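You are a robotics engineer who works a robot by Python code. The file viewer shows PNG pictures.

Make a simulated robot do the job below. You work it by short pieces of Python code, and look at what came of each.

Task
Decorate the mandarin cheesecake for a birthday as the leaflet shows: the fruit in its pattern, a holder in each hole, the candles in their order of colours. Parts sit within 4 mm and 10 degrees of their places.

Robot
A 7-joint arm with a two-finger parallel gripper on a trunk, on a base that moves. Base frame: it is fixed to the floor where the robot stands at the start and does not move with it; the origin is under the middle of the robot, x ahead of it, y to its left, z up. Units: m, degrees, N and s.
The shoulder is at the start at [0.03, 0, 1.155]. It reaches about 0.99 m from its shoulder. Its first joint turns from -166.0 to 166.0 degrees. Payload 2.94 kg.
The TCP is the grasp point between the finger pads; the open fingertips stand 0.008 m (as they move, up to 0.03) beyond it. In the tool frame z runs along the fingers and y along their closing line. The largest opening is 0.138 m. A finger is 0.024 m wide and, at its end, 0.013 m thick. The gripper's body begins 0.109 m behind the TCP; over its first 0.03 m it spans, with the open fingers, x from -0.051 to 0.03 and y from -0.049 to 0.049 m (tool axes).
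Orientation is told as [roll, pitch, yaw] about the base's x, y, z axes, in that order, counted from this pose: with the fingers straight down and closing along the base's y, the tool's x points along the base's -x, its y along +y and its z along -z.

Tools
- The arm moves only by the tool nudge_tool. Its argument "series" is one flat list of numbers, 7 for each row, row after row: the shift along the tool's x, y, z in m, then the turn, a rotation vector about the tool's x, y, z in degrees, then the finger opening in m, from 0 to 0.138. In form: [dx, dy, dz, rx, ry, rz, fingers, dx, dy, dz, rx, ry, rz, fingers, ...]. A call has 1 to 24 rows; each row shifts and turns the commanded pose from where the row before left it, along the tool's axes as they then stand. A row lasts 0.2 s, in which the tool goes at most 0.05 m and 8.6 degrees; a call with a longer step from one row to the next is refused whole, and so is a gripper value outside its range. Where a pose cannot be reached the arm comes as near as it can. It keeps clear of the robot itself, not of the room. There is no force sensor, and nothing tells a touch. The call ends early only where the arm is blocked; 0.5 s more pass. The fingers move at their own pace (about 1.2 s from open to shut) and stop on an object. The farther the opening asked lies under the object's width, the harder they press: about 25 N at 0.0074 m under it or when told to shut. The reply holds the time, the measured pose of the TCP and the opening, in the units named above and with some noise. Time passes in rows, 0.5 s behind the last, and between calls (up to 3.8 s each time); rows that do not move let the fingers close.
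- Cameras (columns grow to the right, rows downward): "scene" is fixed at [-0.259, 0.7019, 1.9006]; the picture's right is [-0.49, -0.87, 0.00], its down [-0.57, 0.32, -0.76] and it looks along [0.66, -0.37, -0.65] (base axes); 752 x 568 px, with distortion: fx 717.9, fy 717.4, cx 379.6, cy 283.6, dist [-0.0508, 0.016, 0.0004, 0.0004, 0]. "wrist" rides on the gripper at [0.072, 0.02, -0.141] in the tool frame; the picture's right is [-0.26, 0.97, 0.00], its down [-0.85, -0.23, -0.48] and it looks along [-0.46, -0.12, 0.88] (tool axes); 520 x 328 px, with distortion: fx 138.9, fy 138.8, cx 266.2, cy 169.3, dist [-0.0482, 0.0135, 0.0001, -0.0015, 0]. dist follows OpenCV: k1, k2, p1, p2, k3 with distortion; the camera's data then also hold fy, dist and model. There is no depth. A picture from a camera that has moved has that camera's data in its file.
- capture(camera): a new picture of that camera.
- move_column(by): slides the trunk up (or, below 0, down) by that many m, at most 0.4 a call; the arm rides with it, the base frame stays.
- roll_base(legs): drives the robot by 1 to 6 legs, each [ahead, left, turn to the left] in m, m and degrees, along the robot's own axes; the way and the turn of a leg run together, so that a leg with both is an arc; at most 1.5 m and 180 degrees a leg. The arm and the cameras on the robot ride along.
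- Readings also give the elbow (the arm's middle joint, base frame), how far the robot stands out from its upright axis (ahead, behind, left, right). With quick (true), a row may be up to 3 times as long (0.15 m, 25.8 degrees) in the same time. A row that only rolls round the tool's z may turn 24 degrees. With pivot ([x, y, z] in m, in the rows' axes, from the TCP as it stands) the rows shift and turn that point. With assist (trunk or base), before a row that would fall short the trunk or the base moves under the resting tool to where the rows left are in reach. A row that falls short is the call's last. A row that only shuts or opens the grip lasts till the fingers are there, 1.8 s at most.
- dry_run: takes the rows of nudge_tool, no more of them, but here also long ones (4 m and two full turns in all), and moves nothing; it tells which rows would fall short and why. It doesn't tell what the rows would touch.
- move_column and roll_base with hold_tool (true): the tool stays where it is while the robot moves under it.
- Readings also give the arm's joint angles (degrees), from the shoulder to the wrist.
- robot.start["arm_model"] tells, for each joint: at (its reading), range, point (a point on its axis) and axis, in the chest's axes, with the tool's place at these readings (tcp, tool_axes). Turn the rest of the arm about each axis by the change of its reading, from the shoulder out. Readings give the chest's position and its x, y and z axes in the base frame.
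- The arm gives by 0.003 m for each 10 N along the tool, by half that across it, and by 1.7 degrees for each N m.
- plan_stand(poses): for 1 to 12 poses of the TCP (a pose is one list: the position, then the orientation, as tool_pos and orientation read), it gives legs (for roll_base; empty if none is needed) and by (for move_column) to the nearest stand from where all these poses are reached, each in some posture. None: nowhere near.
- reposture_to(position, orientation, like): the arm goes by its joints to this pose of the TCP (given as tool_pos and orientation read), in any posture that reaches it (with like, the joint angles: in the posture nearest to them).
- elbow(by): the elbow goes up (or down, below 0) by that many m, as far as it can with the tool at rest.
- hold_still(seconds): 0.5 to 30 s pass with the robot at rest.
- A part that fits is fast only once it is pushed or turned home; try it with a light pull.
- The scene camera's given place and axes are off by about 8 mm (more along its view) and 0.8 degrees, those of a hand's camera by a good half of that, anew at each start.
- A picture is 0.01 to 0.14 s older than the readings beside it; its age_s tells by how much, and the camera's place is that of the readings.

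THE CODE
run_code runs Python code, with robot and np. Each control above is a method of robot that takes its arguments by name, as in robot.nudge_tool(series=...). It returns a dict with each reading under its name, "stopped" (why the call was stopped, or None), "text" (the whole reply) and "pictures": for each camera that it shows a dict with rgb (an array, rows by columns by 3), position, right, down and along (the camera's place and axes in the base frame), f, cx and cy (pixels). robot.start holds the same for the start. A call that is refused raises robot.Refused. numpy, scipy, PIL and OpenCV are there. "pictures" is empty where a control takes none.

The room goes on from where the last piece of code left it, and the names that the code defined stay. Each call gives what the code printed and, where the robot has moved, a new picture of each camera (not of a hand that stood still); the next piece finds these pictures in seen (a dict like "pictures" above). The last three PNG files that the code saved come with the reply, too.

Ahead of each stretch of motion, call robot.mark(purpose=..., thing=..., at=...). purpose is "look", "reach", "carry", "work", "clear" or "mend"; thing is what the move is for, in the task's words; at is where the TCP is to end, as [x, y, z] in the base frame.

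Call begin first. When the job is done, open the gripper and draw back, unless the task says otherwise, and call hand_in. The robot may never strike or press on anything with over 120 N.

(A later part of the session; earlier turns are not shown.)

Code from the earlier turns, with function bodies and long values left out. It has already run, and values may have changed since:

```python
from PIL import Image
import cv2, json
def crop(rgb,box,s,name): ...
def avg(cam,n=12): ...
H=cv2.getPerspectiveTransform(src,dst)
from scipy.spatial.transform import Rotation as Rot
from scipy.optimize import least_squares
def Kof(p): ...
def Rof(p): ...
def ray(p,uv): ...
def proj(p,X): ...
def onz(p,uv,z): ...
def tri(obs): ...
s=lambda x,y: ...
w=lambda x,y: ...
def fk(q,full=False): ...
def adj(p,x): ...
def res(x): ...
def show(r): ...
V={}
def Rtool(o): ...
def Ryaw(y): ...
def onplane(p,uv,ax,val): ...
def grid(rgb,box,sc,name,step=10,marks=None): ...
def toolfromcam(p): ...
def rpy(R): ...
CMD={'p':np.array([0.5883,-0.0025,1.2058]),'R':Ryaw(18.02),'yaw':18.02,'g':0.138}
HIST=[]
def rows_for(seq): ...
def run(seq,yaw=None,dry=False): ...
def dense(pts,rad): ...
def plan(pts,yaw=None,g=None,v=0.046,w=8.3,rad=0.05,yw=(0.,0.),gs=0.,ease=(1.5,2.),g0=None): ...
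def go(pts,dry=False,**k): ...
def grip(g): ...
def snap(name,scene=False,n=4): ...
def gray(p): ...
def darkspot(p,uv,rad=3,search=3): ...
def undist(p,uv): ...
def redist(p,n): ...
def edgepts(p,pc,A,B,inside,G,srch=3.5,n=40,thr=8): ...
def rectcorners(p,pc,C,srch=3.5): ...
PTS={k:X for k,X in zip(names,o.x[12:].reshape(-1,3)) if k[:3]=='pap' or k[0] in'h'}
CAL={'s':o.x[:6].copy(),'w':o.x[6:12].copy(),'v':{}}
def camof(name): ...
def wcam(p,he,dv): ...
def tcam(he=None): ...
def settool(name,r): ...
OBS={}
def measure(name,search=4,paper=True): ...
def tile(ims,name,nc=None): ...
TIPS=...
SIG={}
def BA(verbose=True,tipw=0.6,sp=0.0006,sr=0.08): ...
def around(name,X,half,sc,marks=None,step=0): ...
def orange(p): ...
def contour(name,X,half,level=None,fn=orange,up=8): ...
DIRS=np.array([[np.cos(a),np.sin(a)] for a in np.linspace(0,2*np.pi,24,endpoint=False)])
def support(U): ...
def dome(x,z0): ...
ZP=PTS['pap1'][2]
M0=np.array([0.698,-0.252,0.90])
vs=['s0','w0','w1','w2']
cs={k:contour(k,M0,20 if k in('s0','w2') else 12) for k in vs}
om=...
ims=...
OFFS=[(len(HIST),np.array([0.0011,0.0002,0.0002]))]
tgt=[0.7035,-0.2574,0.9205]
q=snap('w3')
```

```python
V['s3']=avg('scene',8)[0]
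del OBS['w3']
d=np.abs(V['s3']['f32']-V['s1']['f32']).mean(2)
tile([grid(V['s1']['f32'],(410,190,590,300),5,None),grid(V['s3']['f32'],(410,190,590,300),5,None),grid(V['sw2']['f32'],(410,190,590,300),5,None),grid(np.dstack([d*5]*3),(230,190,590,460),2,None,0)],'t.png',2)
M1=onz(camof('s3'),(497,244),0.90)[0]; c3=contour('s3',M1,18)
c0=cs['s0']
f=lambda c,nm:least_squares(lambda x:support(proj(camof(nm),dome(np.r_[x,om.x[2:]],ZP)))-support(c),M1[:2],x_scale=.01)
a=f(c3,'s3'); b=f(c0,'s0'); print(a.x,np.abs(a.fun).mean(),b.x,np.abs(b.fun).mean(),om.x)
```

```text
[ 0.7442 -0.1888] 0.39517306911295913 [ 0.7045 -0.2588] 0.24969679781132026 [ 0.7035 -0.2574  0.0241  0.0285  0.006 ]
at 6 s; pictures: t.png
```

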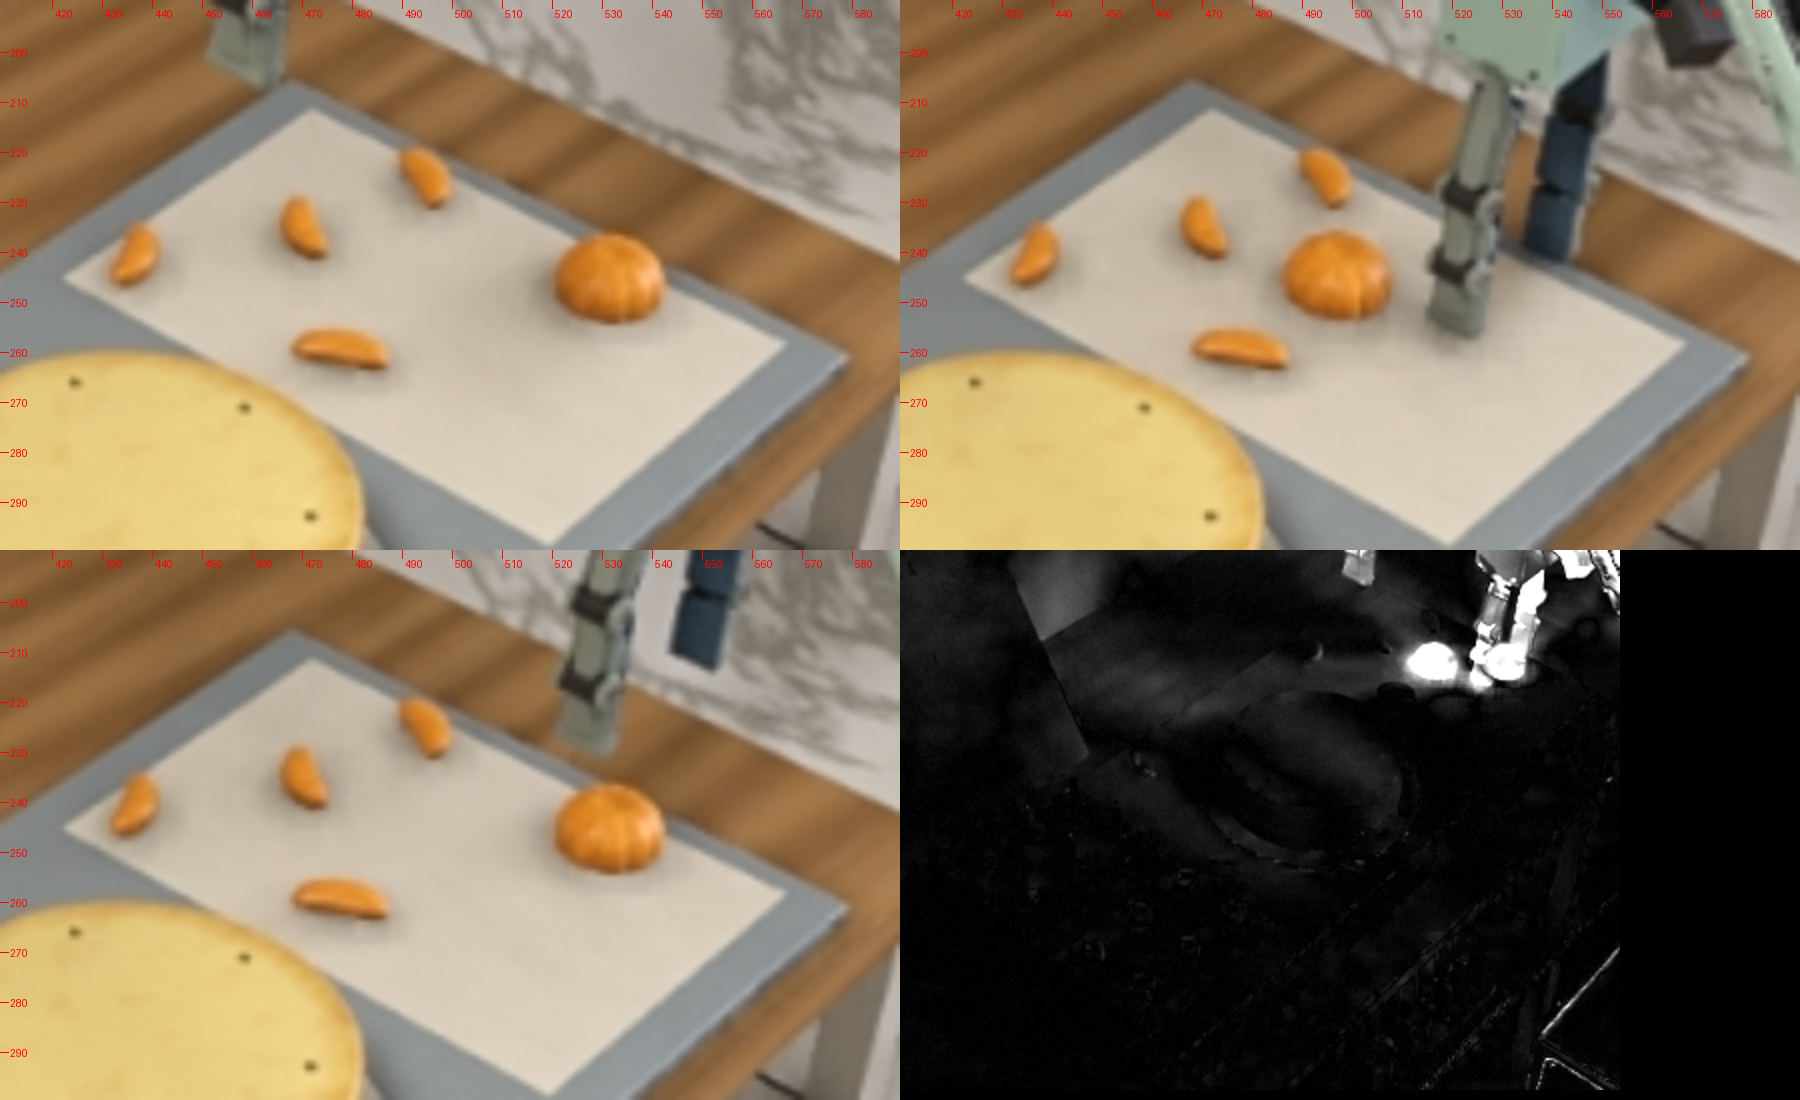

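```python
TT=np.sin(np.linspace(-np.pi/2,np.pi/2,21)); AA=np.linspace(0,2*np.pi,16,endpoint=False)
def segpts(sh):
    Lg,W,Hh,b,p_,zc=sh; e=np.clip(1-TT**2,0,1)**p_
    x=np.repeat(Lg/2*TT,len(AA)); y=(b*(1-TT**2)[:,None]+W/2*e[:,None]*np.cos(AA)).ravel()-b; z=(zc+(Hh/2*e)[:,None]*np.sin(AA)).ravel()
    return np.c_[x,y,np.maximum(z,0)]
def segw(pose,sh,z0):
    c,s_=np.cos(pose[2]),np.sin(pose[2]); return segpts(sh)@np.array([[c,s_,0],[-s_,c,0],[0,0,1]])+[pose[0],pose[1],z0]
SEG0={k:onz(camof('s0'),s(*uv),ZP+0.006)[0] for k,uv in dict(A=(1060,142),B=(963,181),C=(828,203),D=(992,278),E=(485,428),F=(655,640)).items()}
use={'A':['s0','w0','w2','w3'],'B':['s0','w0','w1'],'C':['s0','w0','w1'],'D':['s0','w0','w1','w3'],'E':['s0','w1'],'F':['s0','w1']}
CS={(k,v):contour(v,SEG0[k],14 if v in('s0','w2') else 18 if v=='w3' else 9) for k in use for v in use[k]}
sh=np.array([0.042,0.016,0.012,0.004,0.4,0.005]); SEG={}
for k in use:
    best=[]
    for a0 in np.radians(np.arange(0,360,45)):
        o_=least_squares(lambda x:np.concatenate([support(proj(camof(v),segw(x,sh,ZP)))-support(CS[k,v]) for v in use[k]]),np.r_[SEG0[k][:2],a0],x_scale=[.01,.01,1],loss='soft_l1',f_scale=.3); best.append((o_.cost,o_.x))
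    best.sort(key=lambda t:t[0]); SEG[k]=best[0][1]; print(k,[(round(c,1),round(np.degrees(x[2])%360)) for c,x in best[::2]])
ks=list(use); cams={v:camof(v) for v in ['s0','w0','w1','w2','w3']}
o_=least_squares(lambda x:np.concatenate([support(proj(cams[v],segw(x[6+3*i:9+3*i],x[:6],ZP)))-support(CS[k,v]) for i,k in enumerate(ks) for v in use[k]]),np.r_[sh,np.concatenate([SEG[k] for k in ks])],x_scale=np.r_[.01,.01,.01,.01,1,.01,[.01,.01,1]*6],loss='soft_l1',f_scale=.3)
sh=o_.x[:6]; print(sh,np.abs(o_.fun).reshape(-1,24).mean(1).round(2))
for i,k in enumerate(ks): SEG[k]=o_.x[6+3*i:9+3*i]; print(k,SEG[k][:2],np.degrees(SEG[k][2])%360)
def ortho(name,z,x0,x1,y0,y1,res=0.0005,pc=None):
    xs=np.arange(x1,x0,-res); ys=np.arange(y1,y0,-res); Xg,Yg=np.meshgrid(xs,ys,indexing='ij')
    U=proj(pc or camof(name),np.c_[Xg.ravel(),Yg.ravel(),np.full(Xg.size,z)]).reshape(Xg.shape+(2,)).astype(np.float32)
    return np.clip(cv2.remap(V[name]['f32'],U[...,0],U[...,1],cv2.INTER_CUBIC),0,255).astype(np.uint8)
O=ortho('s3',ZP+0.006,0.45,0.92,-0.33,0.30).copy()
for k in ks:
    P_=segw(SEG[k],sh,ZP); hull=cv2.convexHull(np.c_[(0.30-P_[:,1])/0.0005,(0.92-P_[:,0])/0.0005].astype(np.int32)); cv2.polylines(O,[hull],True,(0,0,255),1)
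Image.fromarray(O).save('o.png')
```

```text
A [(np.float64(5.5), 162), (np.float64(5.5), 162), (np.float64(11.5), 343), (np.float64(11.5), 343)]
B [(np.float64(1.5), 338), (np.float64(1.5), 338), (np.float64(4.0), 158), (np.float64(4.0), 158)]
C [(np.float64(1.5), 131), (np.float64(1.5), 131), (np.float64(3.5), 311), (np.float64(3.5), 311)]
D [(np.float64(11.0), 222), (np.float64(11.0), 222), (np.float64(12.6), 45), (np.float64(12.6), 45)]
E [(np.float64(3.1), 5), (np.float64(3.1), 5), (np.float64(4.8), 183), (np.float64(4.8), 183)]
F [(np.float64(3.3), 217), (np.float64(3.3), 217), (np.float64(5.6), 37), (np.float64(5.6), 37)]
[0.0414 0.0187 0.0147 0.0035 0.3988 0.0078] [0.27 0.18 0.15 0.15 0.25 0.1  0.18 0.23 0.14 0.19 0.11 0.19 0.15 0.28 0.1  0.19 0.14 0.08]
A [ 0.8094 -0.2328] 163.4140891447451
B [ 0.8056 -0.1556] 337.15488407838455
C [ 0.8233 -0.0763] 131.0897187968116
D [ 0.7221 -0.1188] 225.87690466299946
E [0.7475 0.1928] 2.1120100974598617
F [0.571 0.189] 217.7076007465529
at 6 s; pictures: o.png
```

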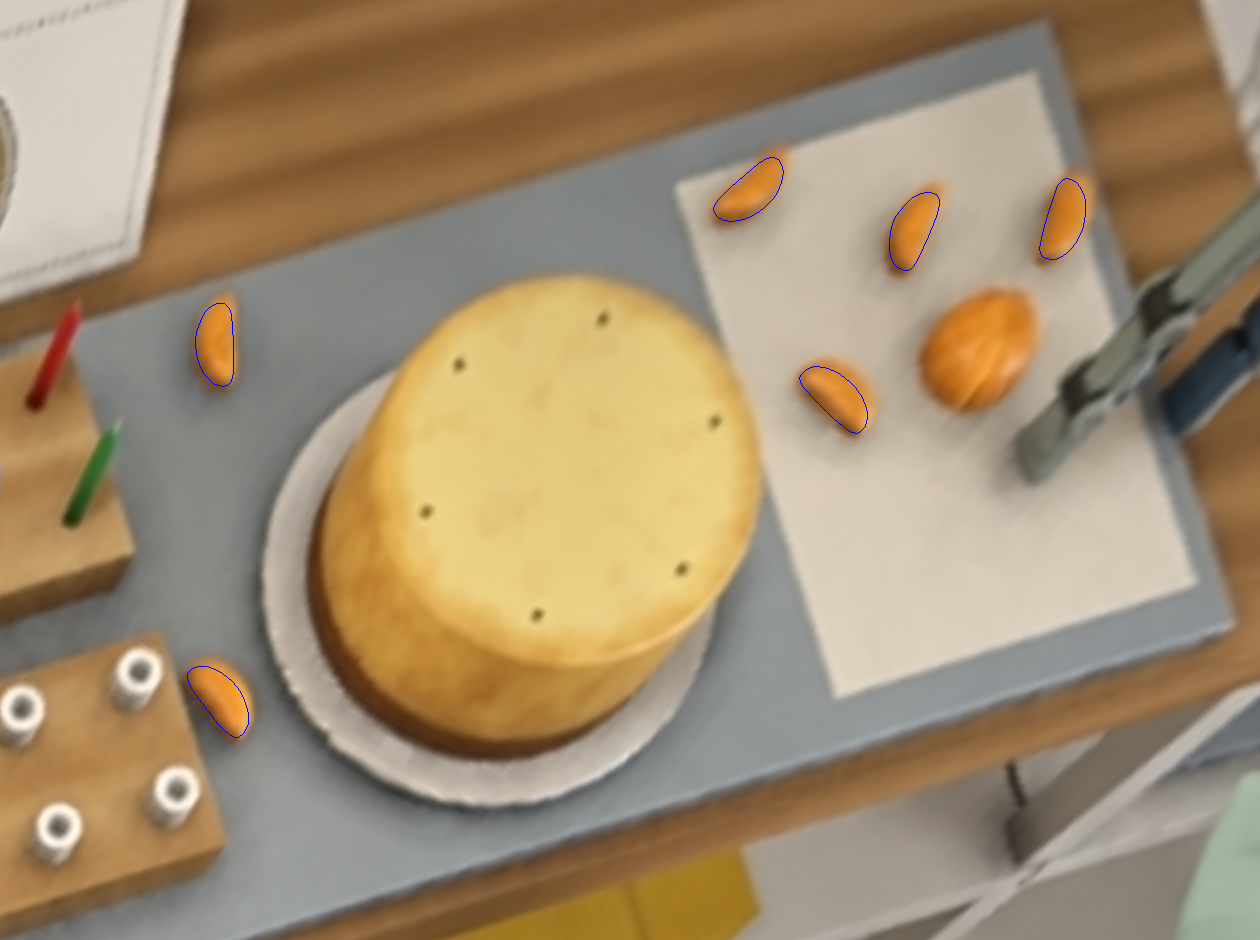

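```python
CMD['p']=CMD['p']+[0.0005,0.0005,0.0]; OFFS.append((len(HIST),np.array([0.0005,0.0005,0.0])))
M1=np.array([0.7432,-0.1874])
robot.mark(purpose='mend',thing='half mandarin',at=[*M1,0.9205])
go([[CMD['p'][0],CMD['p'][1],0.975],[*M1,0.978],[*M1,0.958]],v=0.04,rad=0.03)
q=snap('w4',True); settool('w4',HIST[-1][2]); measure('w4')
c4=contour('w4',[*M1,0.90],22); a=least_squares(lambda x:support(proj(camof('w4'),dome(np.r_[x,om.x[3:]],ZP)))-support(c4),np.r_[M1,0.024],x_scale=.01); print(a.x,np.abs(a.fun).mean())
grid(q['rgb'],(200,100,340,210),8,'w.png',marks=proj(camof('w4'),dome(np.r_[M1,om.x[2:]],ZP)[:48]))
```

```text
t 7.0 rows 5 cmd [ 0.7432 -0.1874  0.958 ] err mm [0.8 1.5 0. ] ori [-0.1, 0.1, 18.2] w 0.066 q [10.1, 46.6, -34.7, 82.8, 28.6, 59.7, -51.1]
w4 cam-tool err mm [1.2 0.3 1.8] rpy [ 0.11  0.24 18.15]
w4 {'h3': [0.8, -0.2], 'pap1': [-0.0, 0.1], 'pap2': [0.5, 0.1], 'pap3': [0.4, 0.2], 'pap4': [0.2, 0.1]}
[ 0.7434 -0.189   0.0244] 0.21081809705894736
at 7 s; pictures: scene, wrist, w.png
```

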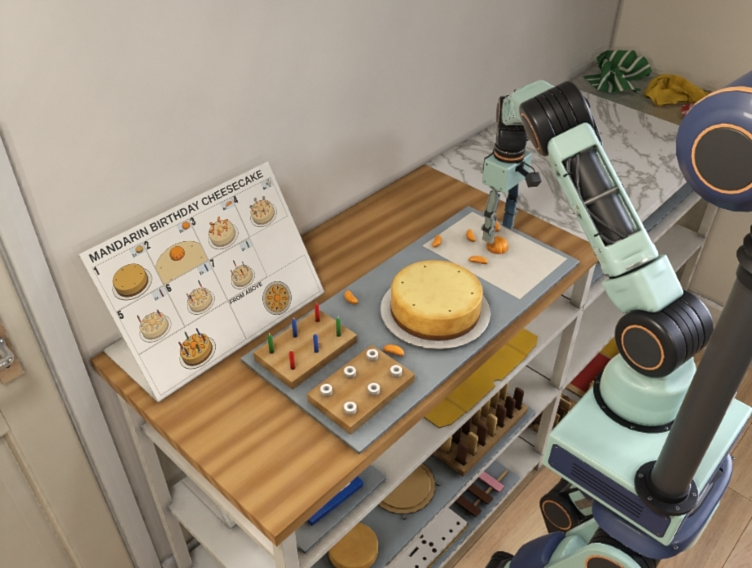

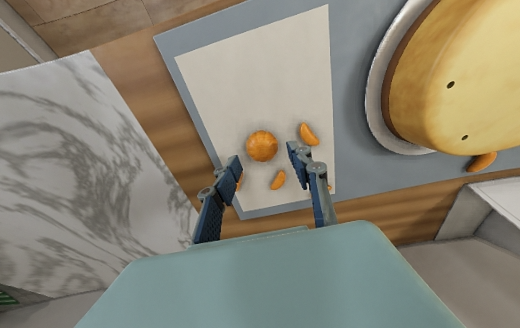

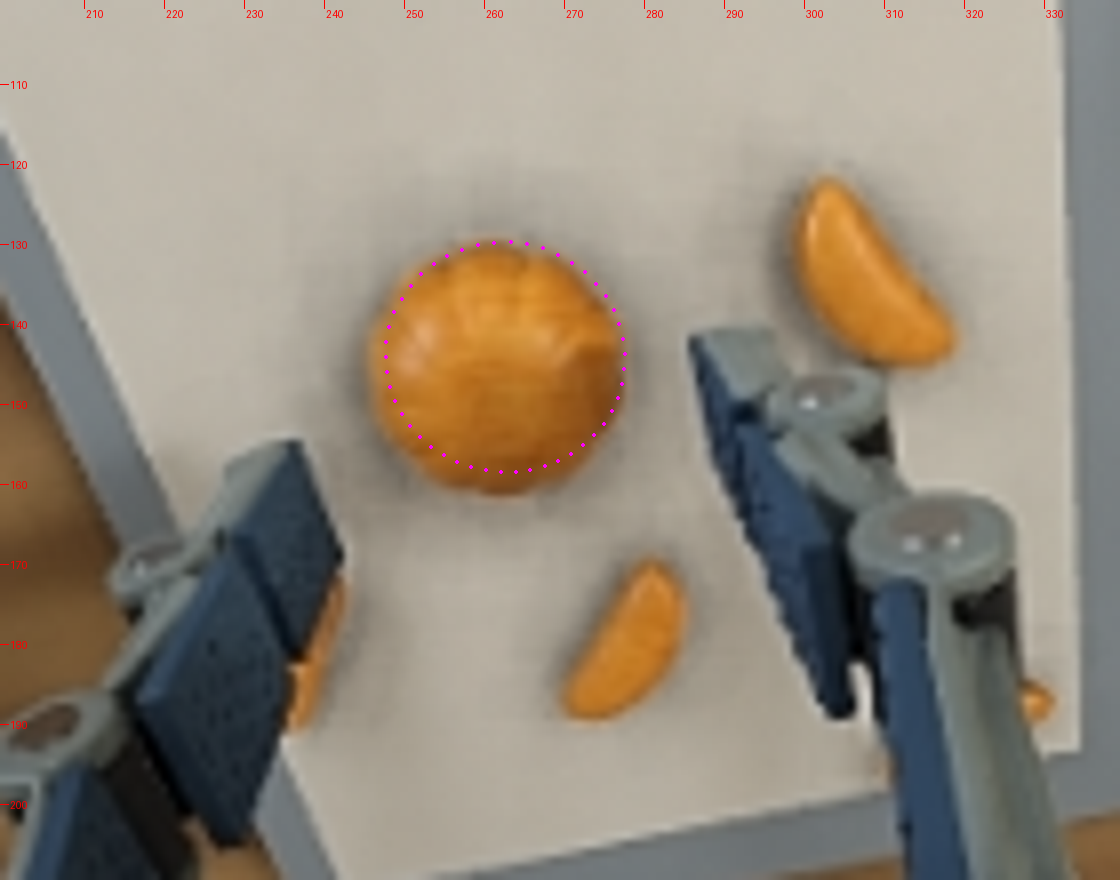

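```python
def shiftcmd(d):
    d=np.array(d,float); CMD['p']=CMD['p']+d; OFFS.append((len(HIST),d))
shiftcmd([0.0006,0.0005,0.0003])
M1=np.array([0.7434,-0.189])
robot.mark(purpose='reach',thing='half mandarin',at=[*M1,0.9205])
go([[*M1,0.9205]],v=0.025)
q=snap('w5'); settool('w5',HIST[-1][2])
c5=contour('w5',[*M1,0.90],24); a=least_squares(lambda x:support(proj(camof('w5'),dome(np.r_[x,om.x[3:]],ZP)))-support(c5),np.r_[M1,0.024],x_scale=.01); print(a.x,np.abs(a.fun).mean())
if np.linalg.norm(a.x[:2]-M1)<0.004 and abs(a.x[2]-0.024)<0.003:
    grip(0.042); q=snap('w6'); settool('w6',HIST[-1][2])
grid(q['rgb'],(200,100,340,210),8,'w.png')
```

```text
t 8.1 rows 3 cmd [ 0.7434 -0.189   0.9205] err mm [ 0.  -0.6 -1.5] ori [0.0, 0.0, 18.2] w 0.066 q [10.6, 49.8, -34.3, 84.2, 31.4, 55.9, -53.4]
w5 cam-tool err mm [-1.8 -1.8 -0. ] rpy [ 0.03  0.08 18.14]
[ 0.7431 -0.1899  0.024 ] 0.2076659527553554
t 9.2 rows 1 cmd [ 0.7434 -0.189   0.9205] err mm [ 0.  -0.7 -1.2] ori [0.0, -0.1, 18.1] w 0.0497 q [10.6, 49.8, -34.3, 84.3, 31.4, 55.8, -53.4]
w6 cam-tool err mm [-1.8 -1.8  0.3] rpy [-0.01  0.03 18.14]
at 9 s; pictures: scene, wrist, w.png
```

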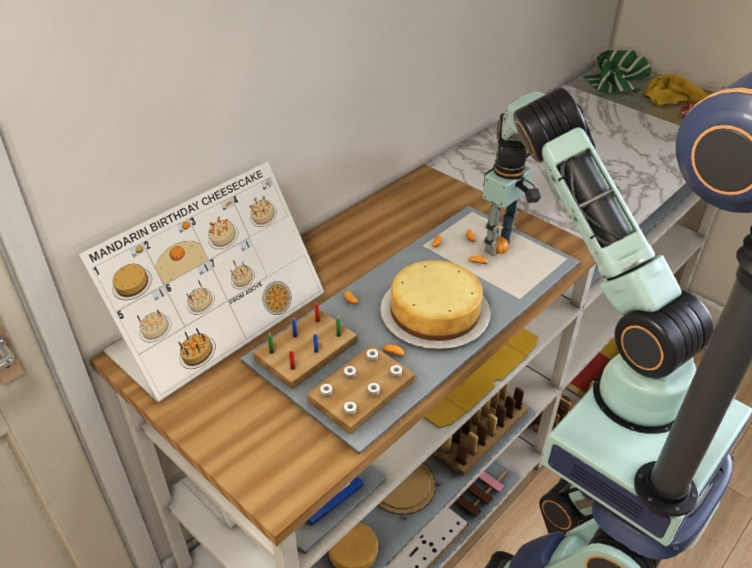

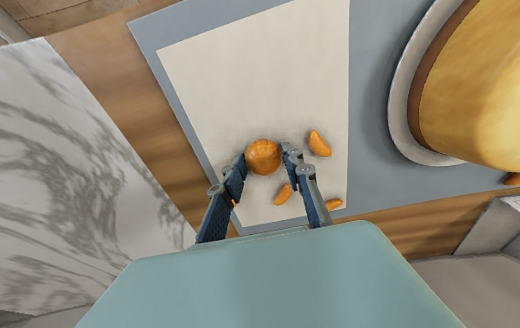

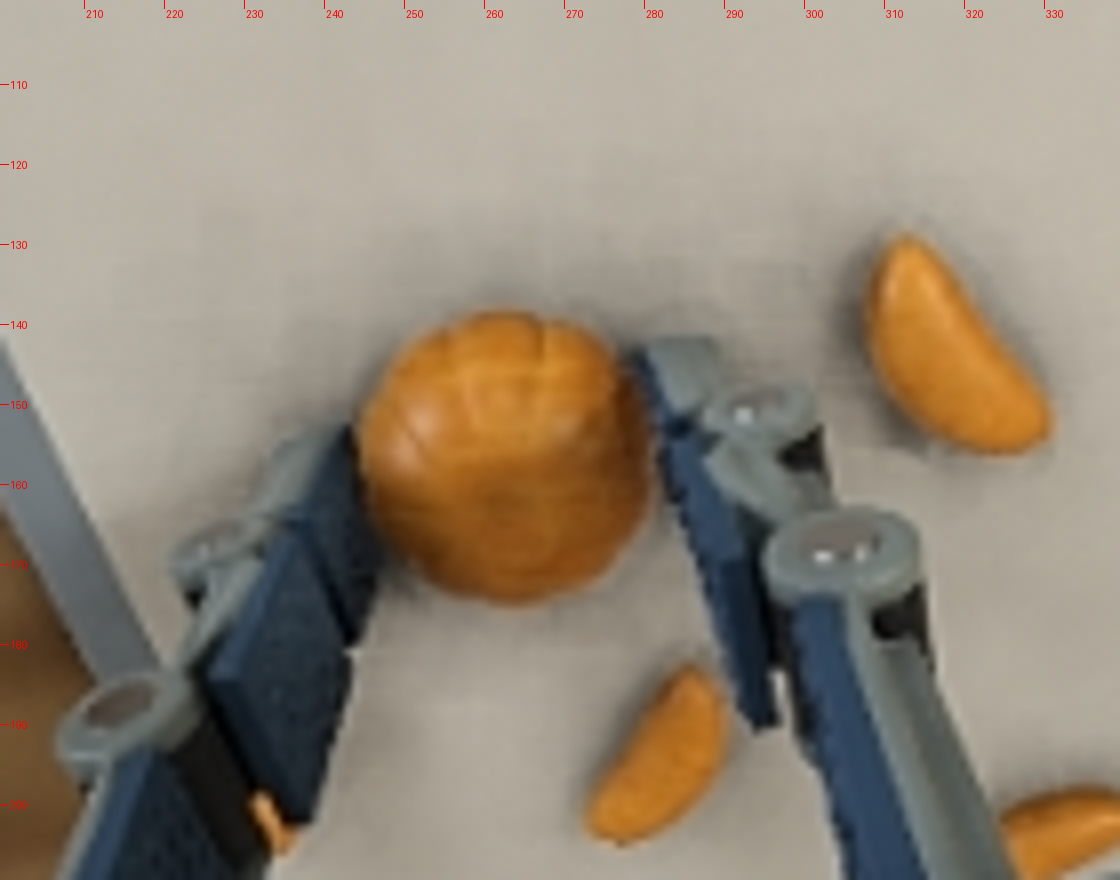

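```python
C=CAL['cake']
robot.mark(purpose='carry',thing='half mandarin',at=[C[0],C[1],0.987])
go([[*M1,1.025],[C[0],C[1],1.03],[C[0],C[1],1.002]],v=0.044,rad=0.07)
q=snap('w7',True); settool('w7',HIST[-1][2]); measure('w7'); measure('w5'); BA()
def held(name,R0=0.024,zb=0.0325,half=24):
    pc=camof(name); tp,tR=V[name]['tool']; dv=CAL['v'].get(name,np.zeros(6)); tp=tp+dv[:3]
    X=tp+[0,0,-0.02]; c=contour(name,X,half,fn=lambda f:f[...,0]-f[...,1],level=28)
    a=least_squares(lambda x:support(proj(pc,dome(np.r_[x,om.x[3:]],tp[2]-zb)))-support(c),np.r_[X[:2],R0],x_scale=.01,loss='soft_l1',f_scale=.3)
    print('tool',tp,'held',a.x,np.abs(a.fun).mean(),'rel mm',(a.x[:2]-tp[:2])*1e3); return a.x,c
x7,c7=held('w7'); x6,c6=held('w6')
grid(q['rgb'],(180,80,350,220),7,'w.png',marks=c7[::10])
```

```text
t 11.7 rows 10 cmd [0.6294 0.0565 1.002 ] err mm [-0.9 -0.   1.2] ori [0.0, -0.1, 18.1] w 0.0497 q [-27.1, 26.3, -39.3, 109.1, 21.1, 51.9, -22.6]
w7 cam-tool err mm [-2.5 -0.2  1.1] rpy [ 0.21  0.11 18.15]
w7 {'h1': [-0.2, -1.1], 'h2': [-0.3, -0.8], 'h3': [-0.1, -0.6], 'h5': [0.1, -1.1], 'h6': [-0.3, -1.3], 'pap1': [-0.8, -0.2], 'pap2': [-0.3, -0.6], 'pap3': [-0.4, -0.8], 'pap4': [-0.4, 0.1]}
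w5 {'pap1': [-0.3, -0.1], 'pap2': [0.4, 0.4], 'pap3': [-1.1, 1.1], 'pap4': [-0.3, -0.1]}
cost 13.4 scene [1.1 5.6 0.7] [ 0.05  0.45 -0.3 ] wrist [ 3.3  3.  -2.2] [-0.02  0.35 -0.06] sd [0.4 0.6 1. ] [0.09 0.08 0.11]
cam in tool [ 0.0696  0.0225 -0.1444] tips [(0.1379, np.float64(0.0081)), (0.08, np.float64(0.0259))]
s0 rms 0.08 
w0 rms 0.08 [ 0.19 -0.49  0.14 -0.05 -0.04 -0.02]
w1 rms 0.06 [ 0.14  0.3   0.15  0.02 -0.03  0.04]
w2 rms 0.06 [-0.35 -0.14 -0.08  0.    0.01  0.01]
w4 rms 0.05 [-0.16 -0.33 -0.3  -0.01  0.01  0.01]
w7 rms 0.11 [ 0.58  0.3  -0.2   0.    0.04  0.01]
w5 rms 0.03 [-0.32  0.34  0.35  0.01  0.03 -0.01]
tip0.138 rms 0.28 [[-0.2, -0.3], [-0.1, -0.3], [-0.3, 0.4], [0.3, 0.3]]
tip0.080 rms 0.45 [[0.2, -0.6], [-0.3, 0.1], [-0.3, -0.2], [0.9, 0.4]]
h1 [0.5806 0.004  0.9539] [0.6 0.5 1.2]
h2 [ 0.6501 -0.0114  0.9539] [0.6 0.5 1.1]
h3 [0.6979 0.0412 0.9539] [0.7 0.5 1.2]
h4 [0.6765 0.1089 0.9539] [0.7 0.6 1.2]
h5 [0.607  0.1243 0.954 ] [0.7 0.6 1.2]
h6 [0.559  0.0717 0.9539] [0.7 0.6 1.2]
pap1 [ 0.8912 -0.2232  0.8874] [1.  0.7 1.2]
pap2 [ 0.6331 -0.3046  0.8873] [0.7 0.6 1.2]
pap3 [ 0.5755 -0.1231  0.8874] [0.6 0.5 1.2]
pap4 [ 0.8336 -0.0412  0.8874] [0.8 0.6 1.2]
cake [0.6285 0.0565 0.9539] r 0.0711 ang [-132.4  -72.4  -12.4   47.6  107.6  167.6]
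tool [0.6283 0.0567 1.0029] held [0.6296 0.0574 0.0254] 0.46309976840429096 rel mm [1.2971 0.7128]
tool [ 0.7425 -0.1903  0.92  ] held [ 0.7439 -0.1897  0.0244] 0.36980794040601617 rel mm [1.3689 0.6141]
at 12 s; pictures: scene, wrist, w.png
```

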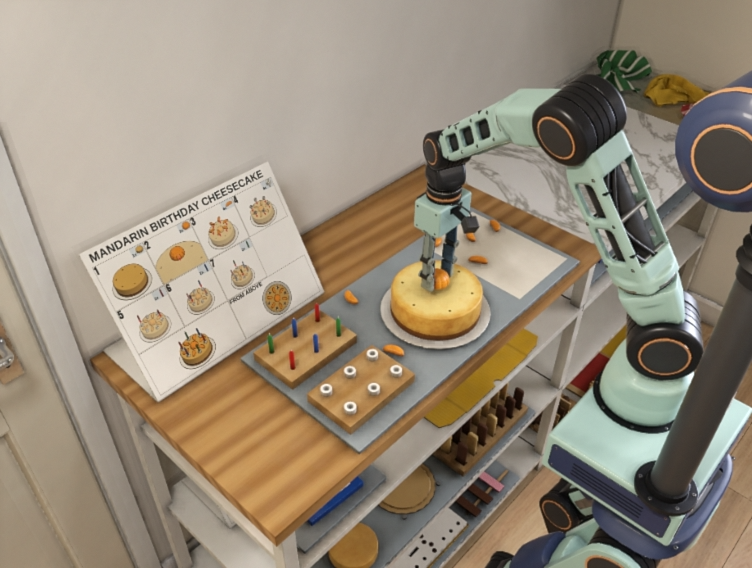

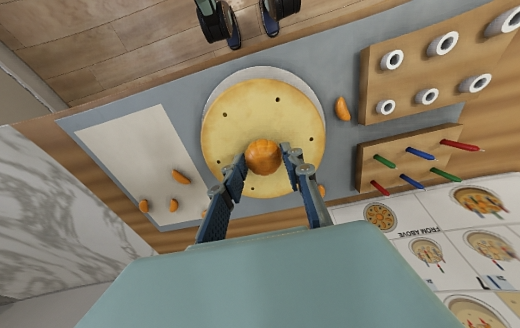

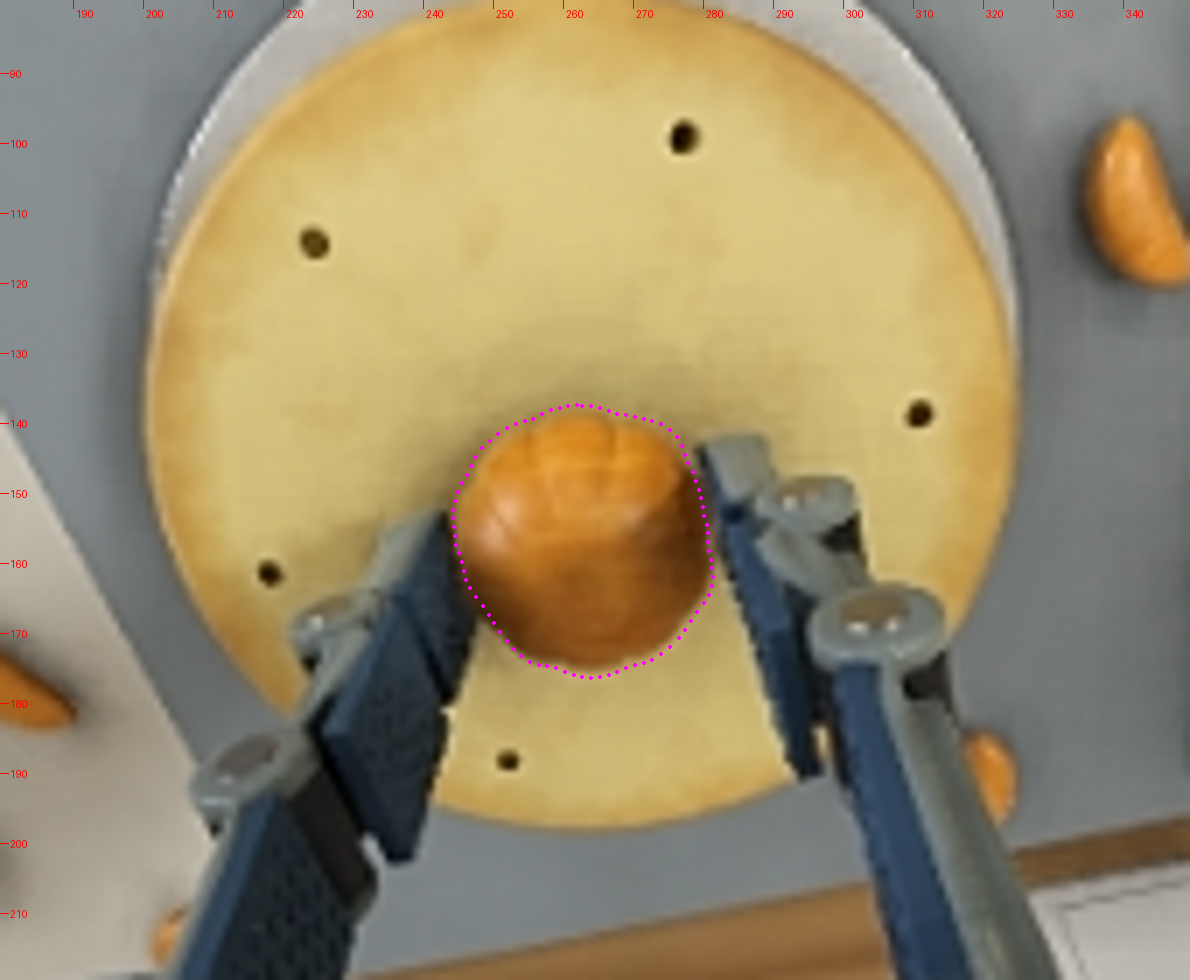

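```python
tgt=CMD['p']+[-0.001,-0.0007,0]; tgt[2]=0.9856
robot.mark(purpose='carry',thing='half mandarin',at=list(tgt))
go([tgt],v=0.01)
robot.mark(purpose='clear',thing='half mandarin',at=list(tgt))
grip(0.062)
q=snap('w8',True); settool('w8',HIST[-1][2]); measure('w8'); BA(False)
def fitdome(name,X,z0,half=24):
    c=contour(name,X,half,fn=lambda f:(f[...,0]-f[...,1])/(f[...,0]+15),level=0.2)
    a=least_squares(lambda x:support(proj(camof(name),dome(np.r_[x,om.x[3:]],z0)))-support(c),np.r_[X[:2],0.024],x_scale=.01,loss='soft_l1',f_scale=.3); return a.x,np.abs(a.fun).mean()
x,e=fitdome('w8',CAL['cake']+[0,0,.012],CAL['cake'][2]); print(x,e,(x[:2]-CAL['cake'][:2])*1e3)
grid(q['rgb'],(350,185,470,285),12,'w.png')
```

```text
t 12.7 rows 4 cmd [0.6284 0.0558 0.9856] err mm [ 0.   0.6 -0.1] ori [0.0, -0.1, 18.2] w 0.0497 q [-26.1, 27.7, -38.2, 110.2, 22.3, 49.6, -23.8]
t 13.2 rows 1 cmd [0.6284 0.0558 0.9856] err mm [-0.7 -1.  -0.3] ori [0.0, -0.1, 18.2] w 0.0624 q [-26.1, 27.7, -38.2, 110.4, 22.3, 49.4, -23.9]
w8 cam-tool err mm [-1.5 -1.   1.3] rpy [ 0.01  0.01 18.11]
w8 {'h1': [-0.3, 0.8], 'h3': [-0.3, 0.4], 'h5': [-0.4, 0.7], 'h6': [-0.5, 0.8], 'pap1': [-0.6, 0.3], 'pap2': [-0.8, 0.3], 'pap3': [-0.6, 0.4], 'pap4': [-0.4, 0.5]}
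cost 15.4 scene [0.3 5.4 2.1] [ 0.05  0.48 -0.28] wrist [ 3.3  2.9 -2.2] [-0.03  0.36 -0.02] sd [0.4 0.5 1. ] [0.08 0.07 0.1 ]
cam in tool [ 0.0697  0.0225 -0.1444] tips [(0.1379, np.float64(0.0081)), (0.08, np.float64(0.0259))]
cake [0.6287 0.0563 0.9542] r 0.071 ang [-132.4  -72.4  -12.4   47.6  107.5  167.6]
[0.6293 0.0567 0.0254] 0.5626306303004268 [0.5334 0.312 ]
at 13 s; pictures: scene, wrist, w.png
```

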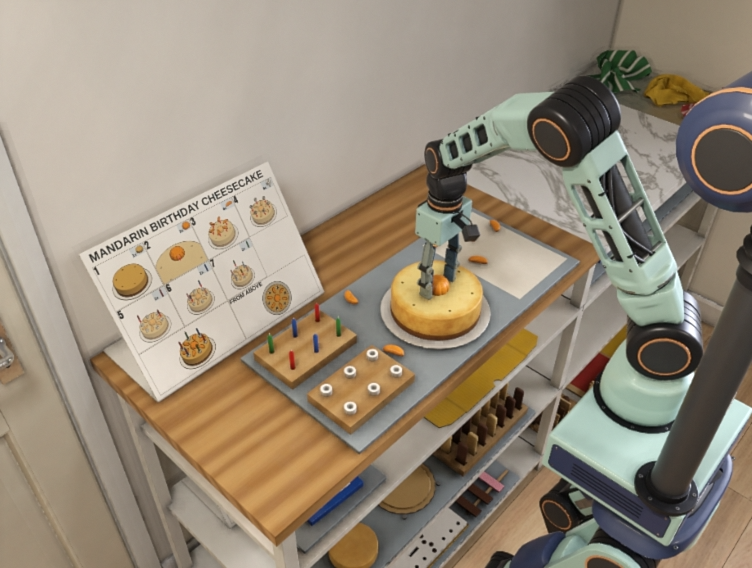

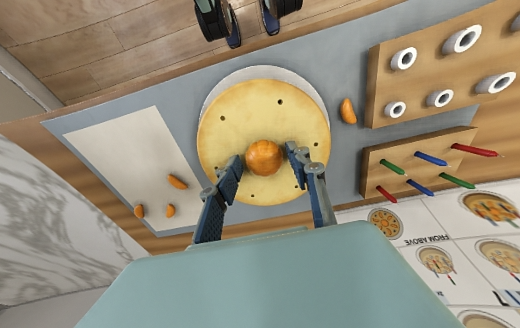

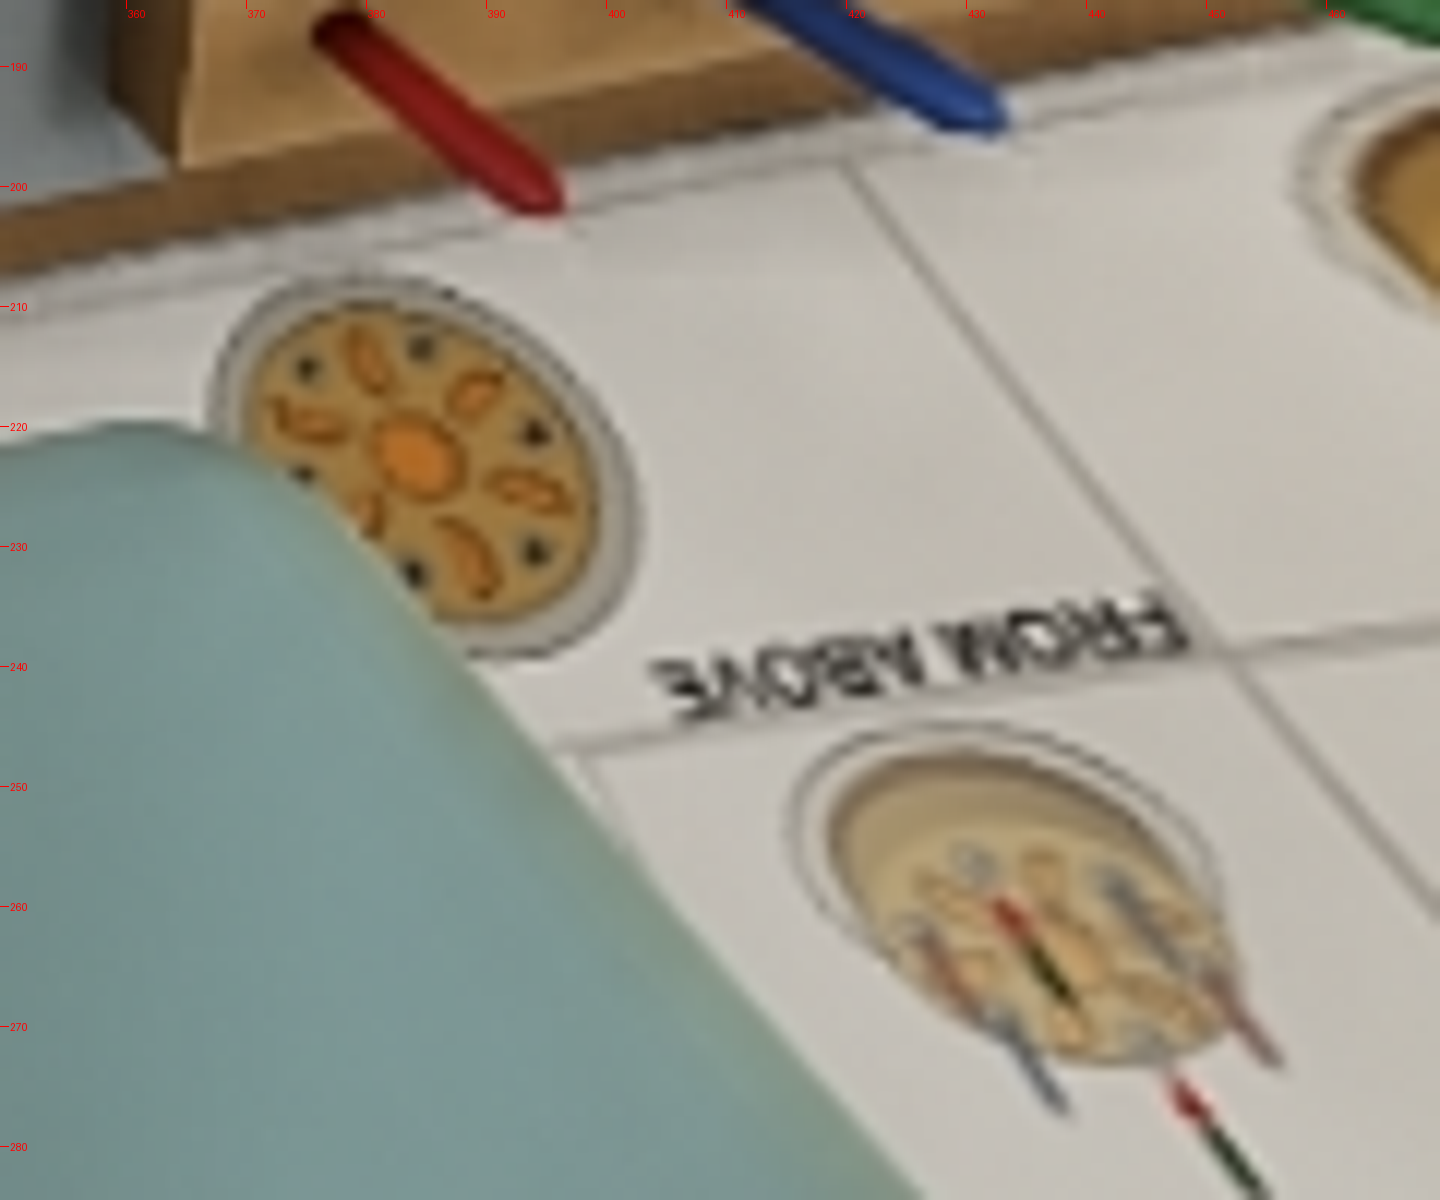

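```python
Hinv=np.linalg.inv(H)
def leaf2scene(x,y): v=Hinv@[x,y,1]; return v[:2]/v[2]
Xa,e=tri([(camof('s0'),leaf2scene(1183,962)),(camof('w8'),(384.0,222.6)),(camof('w7'),(379.6,217.2))]); print(Xa,e)
Xb,e=tri([(camof('s0'),leaf2scene(797,777)),(camof('w8'),(451.3,239.2))]); print(Xb,e)
Xc,e=tri([(camof('s0'),leaf2scene(797,1102)),(camof('w8'),(419.5,197.7))]); print(Xc,e)
Xd,e=tri([(camof('s0'),leaf2scene(1600,0)),(camof('w0'),w(1095,1020))]); print(Xd,e)
Xe,e=tri([(camof('s0'),leaf2scene(0,1130)),(camof('w1'),(140+1158/4-.5,20+541/4-.5)),(camof('w0'),w(1372,346))]); print(Xe,e)
Xf,e=tri([(camof('s0'),leaf2scene(1600,1130)),(camof('w1'),(140+718/4-.5,20+637/4-.5))]); print(Xf,e)
A_=np.array([Xa,Xb,Xc,Xd,Xe,Xf]); LN=np.linalg.svd(A_-A_.mean(0))[2][2]; LN*=np.sign(LN[2]); print(LN,(A_-A_.mean(0))@LN)
LU=np.cross([0,0,1],LN); LU/=np.linalg.norm(LU); LV=np.cross(LN,LU); print(LU,LV)
def simcam(p,yaw):
    q=dict(V['w1']); q['tool']=(np.array(p,float),Ryaw(yaw)); return wcam(q,CAL['w'],np.zeros(6))
ring=Xa+0.04*(np.outer(np.cos(AA),LU)+np.outer(np.sin(AA),LV))
for p_,y in [(CMD['p'],18),([0.7475,0.193,0.96],2),([0.7475,0.193,0.92],2),([0.7475,0.193,1.0],2),([0.7475,0.193,1.0],18),([0.7475,0.193,0.97],-15),([0.571,0.189,0.96],38),([0.571,0.189,0.92],38)]:
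    U=proj(simcam(p_,y),ring); print(p_,y,U.min(0).round(),U.max(0).round(),np.sqrt(cv2.contourArea(U.astype(np.float32))).round(1))
print('scene',np.sqrt(cv2.contourArea(proj(camof('s0'),ring).astype(np.float32))))
```

```text
[0.7894 0.3374 0.924 ] [array([-0.1, -0.3]), array([0.5, 0.4]), array([-0.5, -0.6])]
[0.7821 0.4404 0.9659] [array([-0. , -0.1]), array([-0.1, -0.1])]
[0.7407 0.4278 0.8907] [array([0.1, 0.1]), array([0. , 0.1])]
[0.9374 0.2738 1.1474] [array([-0., -0.]), array([-0., -0.])]
[0.6731 0.6272 0.8855] [array([-0.3, -0.4]), array([-0.3, -0.1]), array([ 0.3, -0.1])]
[0.8007 0.2274 0.885 ] [array([0.1, 0.1]), array([0. , 0.1])]
[-0.8348 -0.2663  0.4819] [-0.0005 -0.0016  0.0001  0.0006  0.0009  0.0006]
[ 0.3039 -0.9527  0.    ] [0.4592 0.1465 0.8762]
[0.6284 0.0558 0.9856] 18 [365. 205.] [407. 242.] 33.8
[0.7475, 0.193, 0.96] 2 [336. 137.] [401. 185.] 49.1
[0.7475, 0.193, 0.92] 2 [349. 146.] [433. 206.] 62.5
[0.7475, 0.193, 1.0] 2 [326. 131.] [379. 170.] 40.4
[0.7475, 0.193, 1.0] 18 [318. 153.] [365. 190.] 36.6
[0.7475, 0.193, 0.97] -15 [338. 101.] [409. 154.] 53.1
[0.571, 0.189, 0.96] 38 [269. 239.] [303. 279.] 32.1
[0.571, 0.189, 0.92] 38 [269. 255.] [307. 302.] 36.9
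scene 31.695873206497215
at 13 s; pictures: none, as the robot has not moved
```

```python
def segc(pose,sh_=None):
    P_=segpts(sh if sh_ is None else sh_); yc=(P_[:,1].max()+P_[np.abs(P_[:,0])<0.0125,1].min())/2
    return pose[:2]+yc*np.array([-np.sin(pose[2]),np.cos(pose[2])])
E=segc(SEG['E']); print(E, SEG['E'])
robot.mark(purpose='reach',thing='mandarin segment',at=[*E,0.9195])
go([[*CMD['p'][:2],1.035],[*E,1.03],[*E,0.96]],yaw=2.0,g=0.038,gs=0.045,yw=(0.03,0.02),rad=0.05)
q=snap('w9',n=8); settool('w9',HIST[-1][2]); measure('w9'); BA(False)
def fitseg(name,pose,z0,half=22,free=False,**k):
    c=contour(name,[pose[0],pose[1],z0+0.008],half,**k); pc=camof(name)
    a=least_squares(lambda x:support(proj(pc,segw(x,sh,z0)))-support(c),pose,x_scale=[.01,.01,1],loss='soft_l1',f_scale=.3)
    print(name,'seg',a.x[:2],np.degrees(a.x[2]).round(1),'res',np.abs(a.fun).mean().round(2),'moved mm',((a.x-pose)[:2]*1e3).round(1),np.degrees(a.x[2]-pose[2]).round(1)); return a.x,c
ZP=PTS['pap1'][2]
x,c=fitseg('w9',SEG['E'],ZP-0.0004)
grid(q['rgb'],(210,100,420,210),7,'w.png',marks=c[::10])
```

```text
[0.7475 0.1928] [0.7475 0.1928 0.0369]
t 15.3 rows 8 cmd [0.7475 0.1928 0.96  ] err mm [ 0.3 -1.2 -1.1] ori [0.0, 0.3, 2.0] w 0.0376 q [-25.0, 52.0, -35.4, 72.6, 30.4, 64.8, 3.5]
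w9 cam-tool err mm [-1.1 -1.7 -0.2] rpy [0.02 0.2  1.9 ]
w9 {'h3': [-0.8, 0.3], 'h4': [-0.8, 0.4], 'h5': [-1.0, 0.6], 'pap1': [-0.4, 0.1], 'pap4': [-0.7, 0.1]}
cost 16.5 scene [-0.1  5.3  3.6] [ 0.06  0.51 -0.26] wrist [ 3.4  2.9 -2.3] [-0.02  0.34 -0.01] sd [0.4 0.5 1. ] [0.08 0.07 0.08]
cam in tool [ 0.0697  0.0226 -0.1445] tips [(0.1379, np.float64(0.0081)), (0.08, np.float64(0.0259))]
cake [0.6287 0.0561 0.9544] r 0.0709 ang [-132.5  -72.5  -12.5   47.5  107.5  167.6]
w9 seg [0.7465 0.1918] 2.0 res 0.17 moved mm [-1. -1.] -0.1
at 15 s; pictures: scene, wrist, w.png
```

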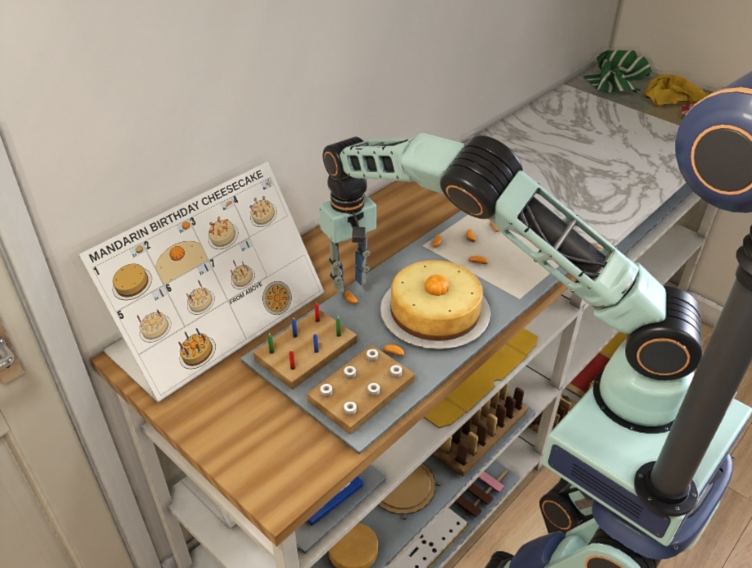

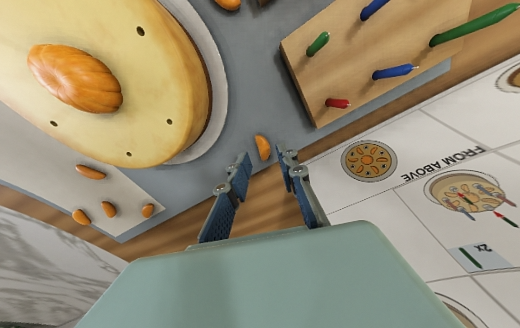

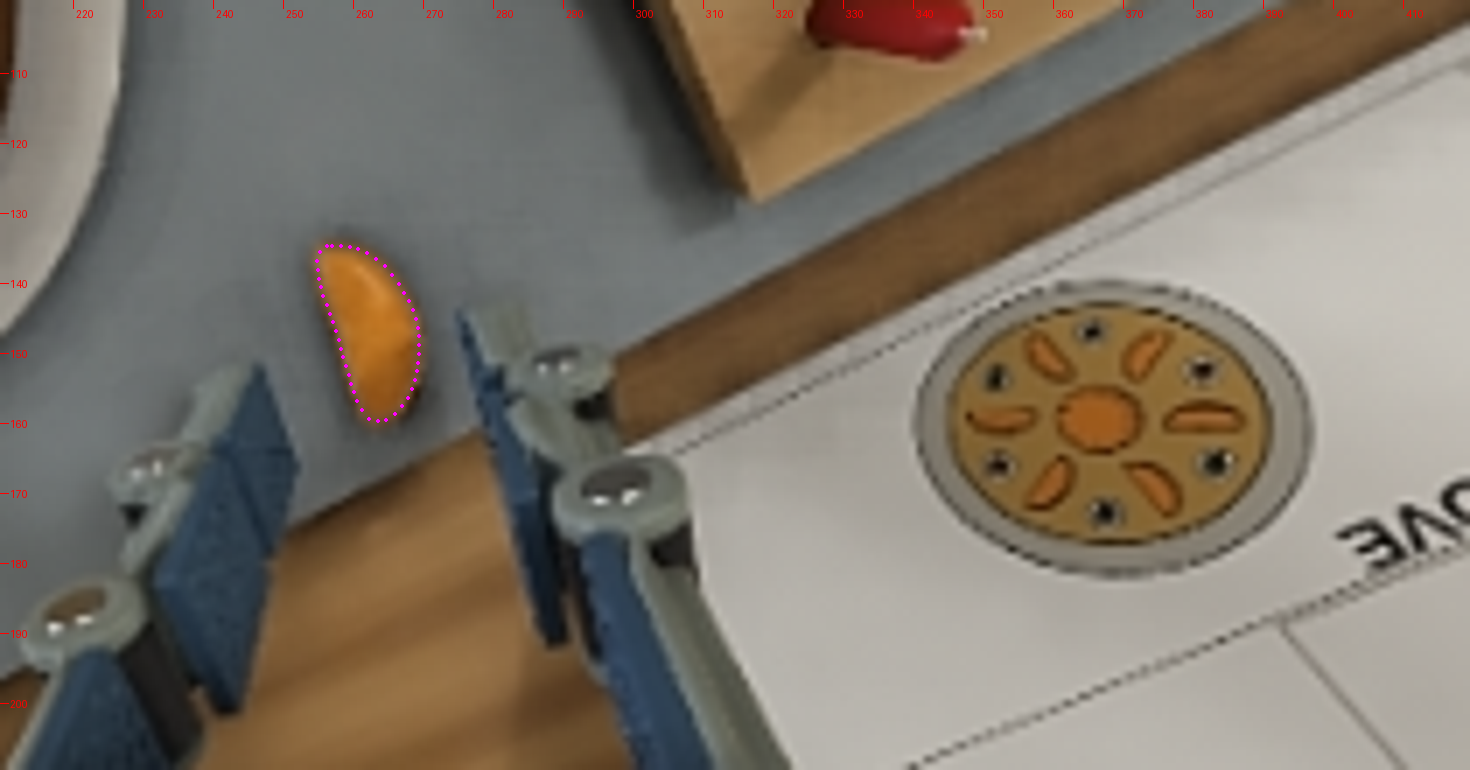

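```python
def truetool(name):
    tp,tR=V[name]['tool']; dv=CAL['v'].get(name,np.zeros(6)); return tp+dv[:3],Rot.from_rotvec(dv[3:]).as_matrix()@tR
def cmderr(names=None):
    out=[]
    for nme in names or [k for k in CAL['v'] if 'cmd' in V[k]]:
        i=[j for j,h in enumerate(HIST) if h[2] is V[nme]['read']][0]
        off=sum([d for j,d in OFFS if j>i],np.zeros(3)); tp,tR=truetool(nme)
        e=tp-V[nme]['cmd'][0]-off; er=np.degrees(Rot.from_matrix(tR@V[nme]['cmd'][1].T).as_rotvec()); out.append(e); print(nme,(e*1e3).round(1),er.round(2))
    return np.array(out)
e=cmderr(); print(e.mean(0))
shiftcmd(e.mean(0))
SEG['E']=x; E=segc(x)
go([[*E,0.9192]],v=0.025)
q=snap('w10',n=8); settool('w10',HIST[-1][2]); measure('w10')
x,c=fitseg('w10',SEG['E'],ZP-0.0004)
if np.linalg.norm(x[:2]-SEG['E'][:2])<0.004:
    grip(0.012); q=snap('w11'); settool('w11',HIST[-1][2]); x,c=fitseg('w11',x,ZP-0.0004)
grid(q['rgb'],(230,115,450,225),7,'w.png')
```

```text
w2 [-0.8 -0.9 -0.5] [0.02 0.15 0.14]
w4 [ 0.2 -0.   0.4] [-0.06  0.18  0.16]
w7 [-0.7 -0.1  1. ] [0.07 0.07 0.09]
w5 [-1.3 -0.9 -0.2] [0.01 0.07 0.14]
w8 [-1.5 -0.9  0.2] [ 0.06 -0.03  0.17]
w9 [-0.5 -1.  -0.7] [ 0.01  0.25 -0.04]
[-0.0008 -0.0006  0.    ]
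t 16.4 rows 4 cmd [0.7465 0.1918 0.9192] err mm [0.9 0.5 0.9] ori [0.1, 0.1, 2.0] w 0.0376 q [-24.4, 54.8, -33.7, 73.8, 31.5, 60.6, 2.7]
w10 cam-tool err mm [1.  0.1 1.3] rpy [0.15 0.04 2.03]
w10 {'h3': [2.2, 0.5], 'h4': [1.7, 0.9], 'pap1': [1.0, -0.2], 'pap4': [0.4, -0.0]}
w10 seg [0.7468 0.1917] 1.8 res 0.28 moved mm [ 0.3 -0.1] -0.2
t 17.8 rows 1 cmd [0.7465 0.1918 0.9192] err mm [-0.2 -1.4  0.4] ori [0.1, 0.0, 2.0] w 0.0184 q [-24.4, 54.7, -33.6, 74.3, 31.5, 60.2, 2.6]
w11 cam-tool err mm [-0.2 -1.   0.1] rpy [0.09 0.   1.97]
w11 seg [0.7464 0.1899] 1.2 res 0.61 moved mm [-0.4 -1.8] -0.7
at 18 s; pictures: scene, wrist, w.png
```

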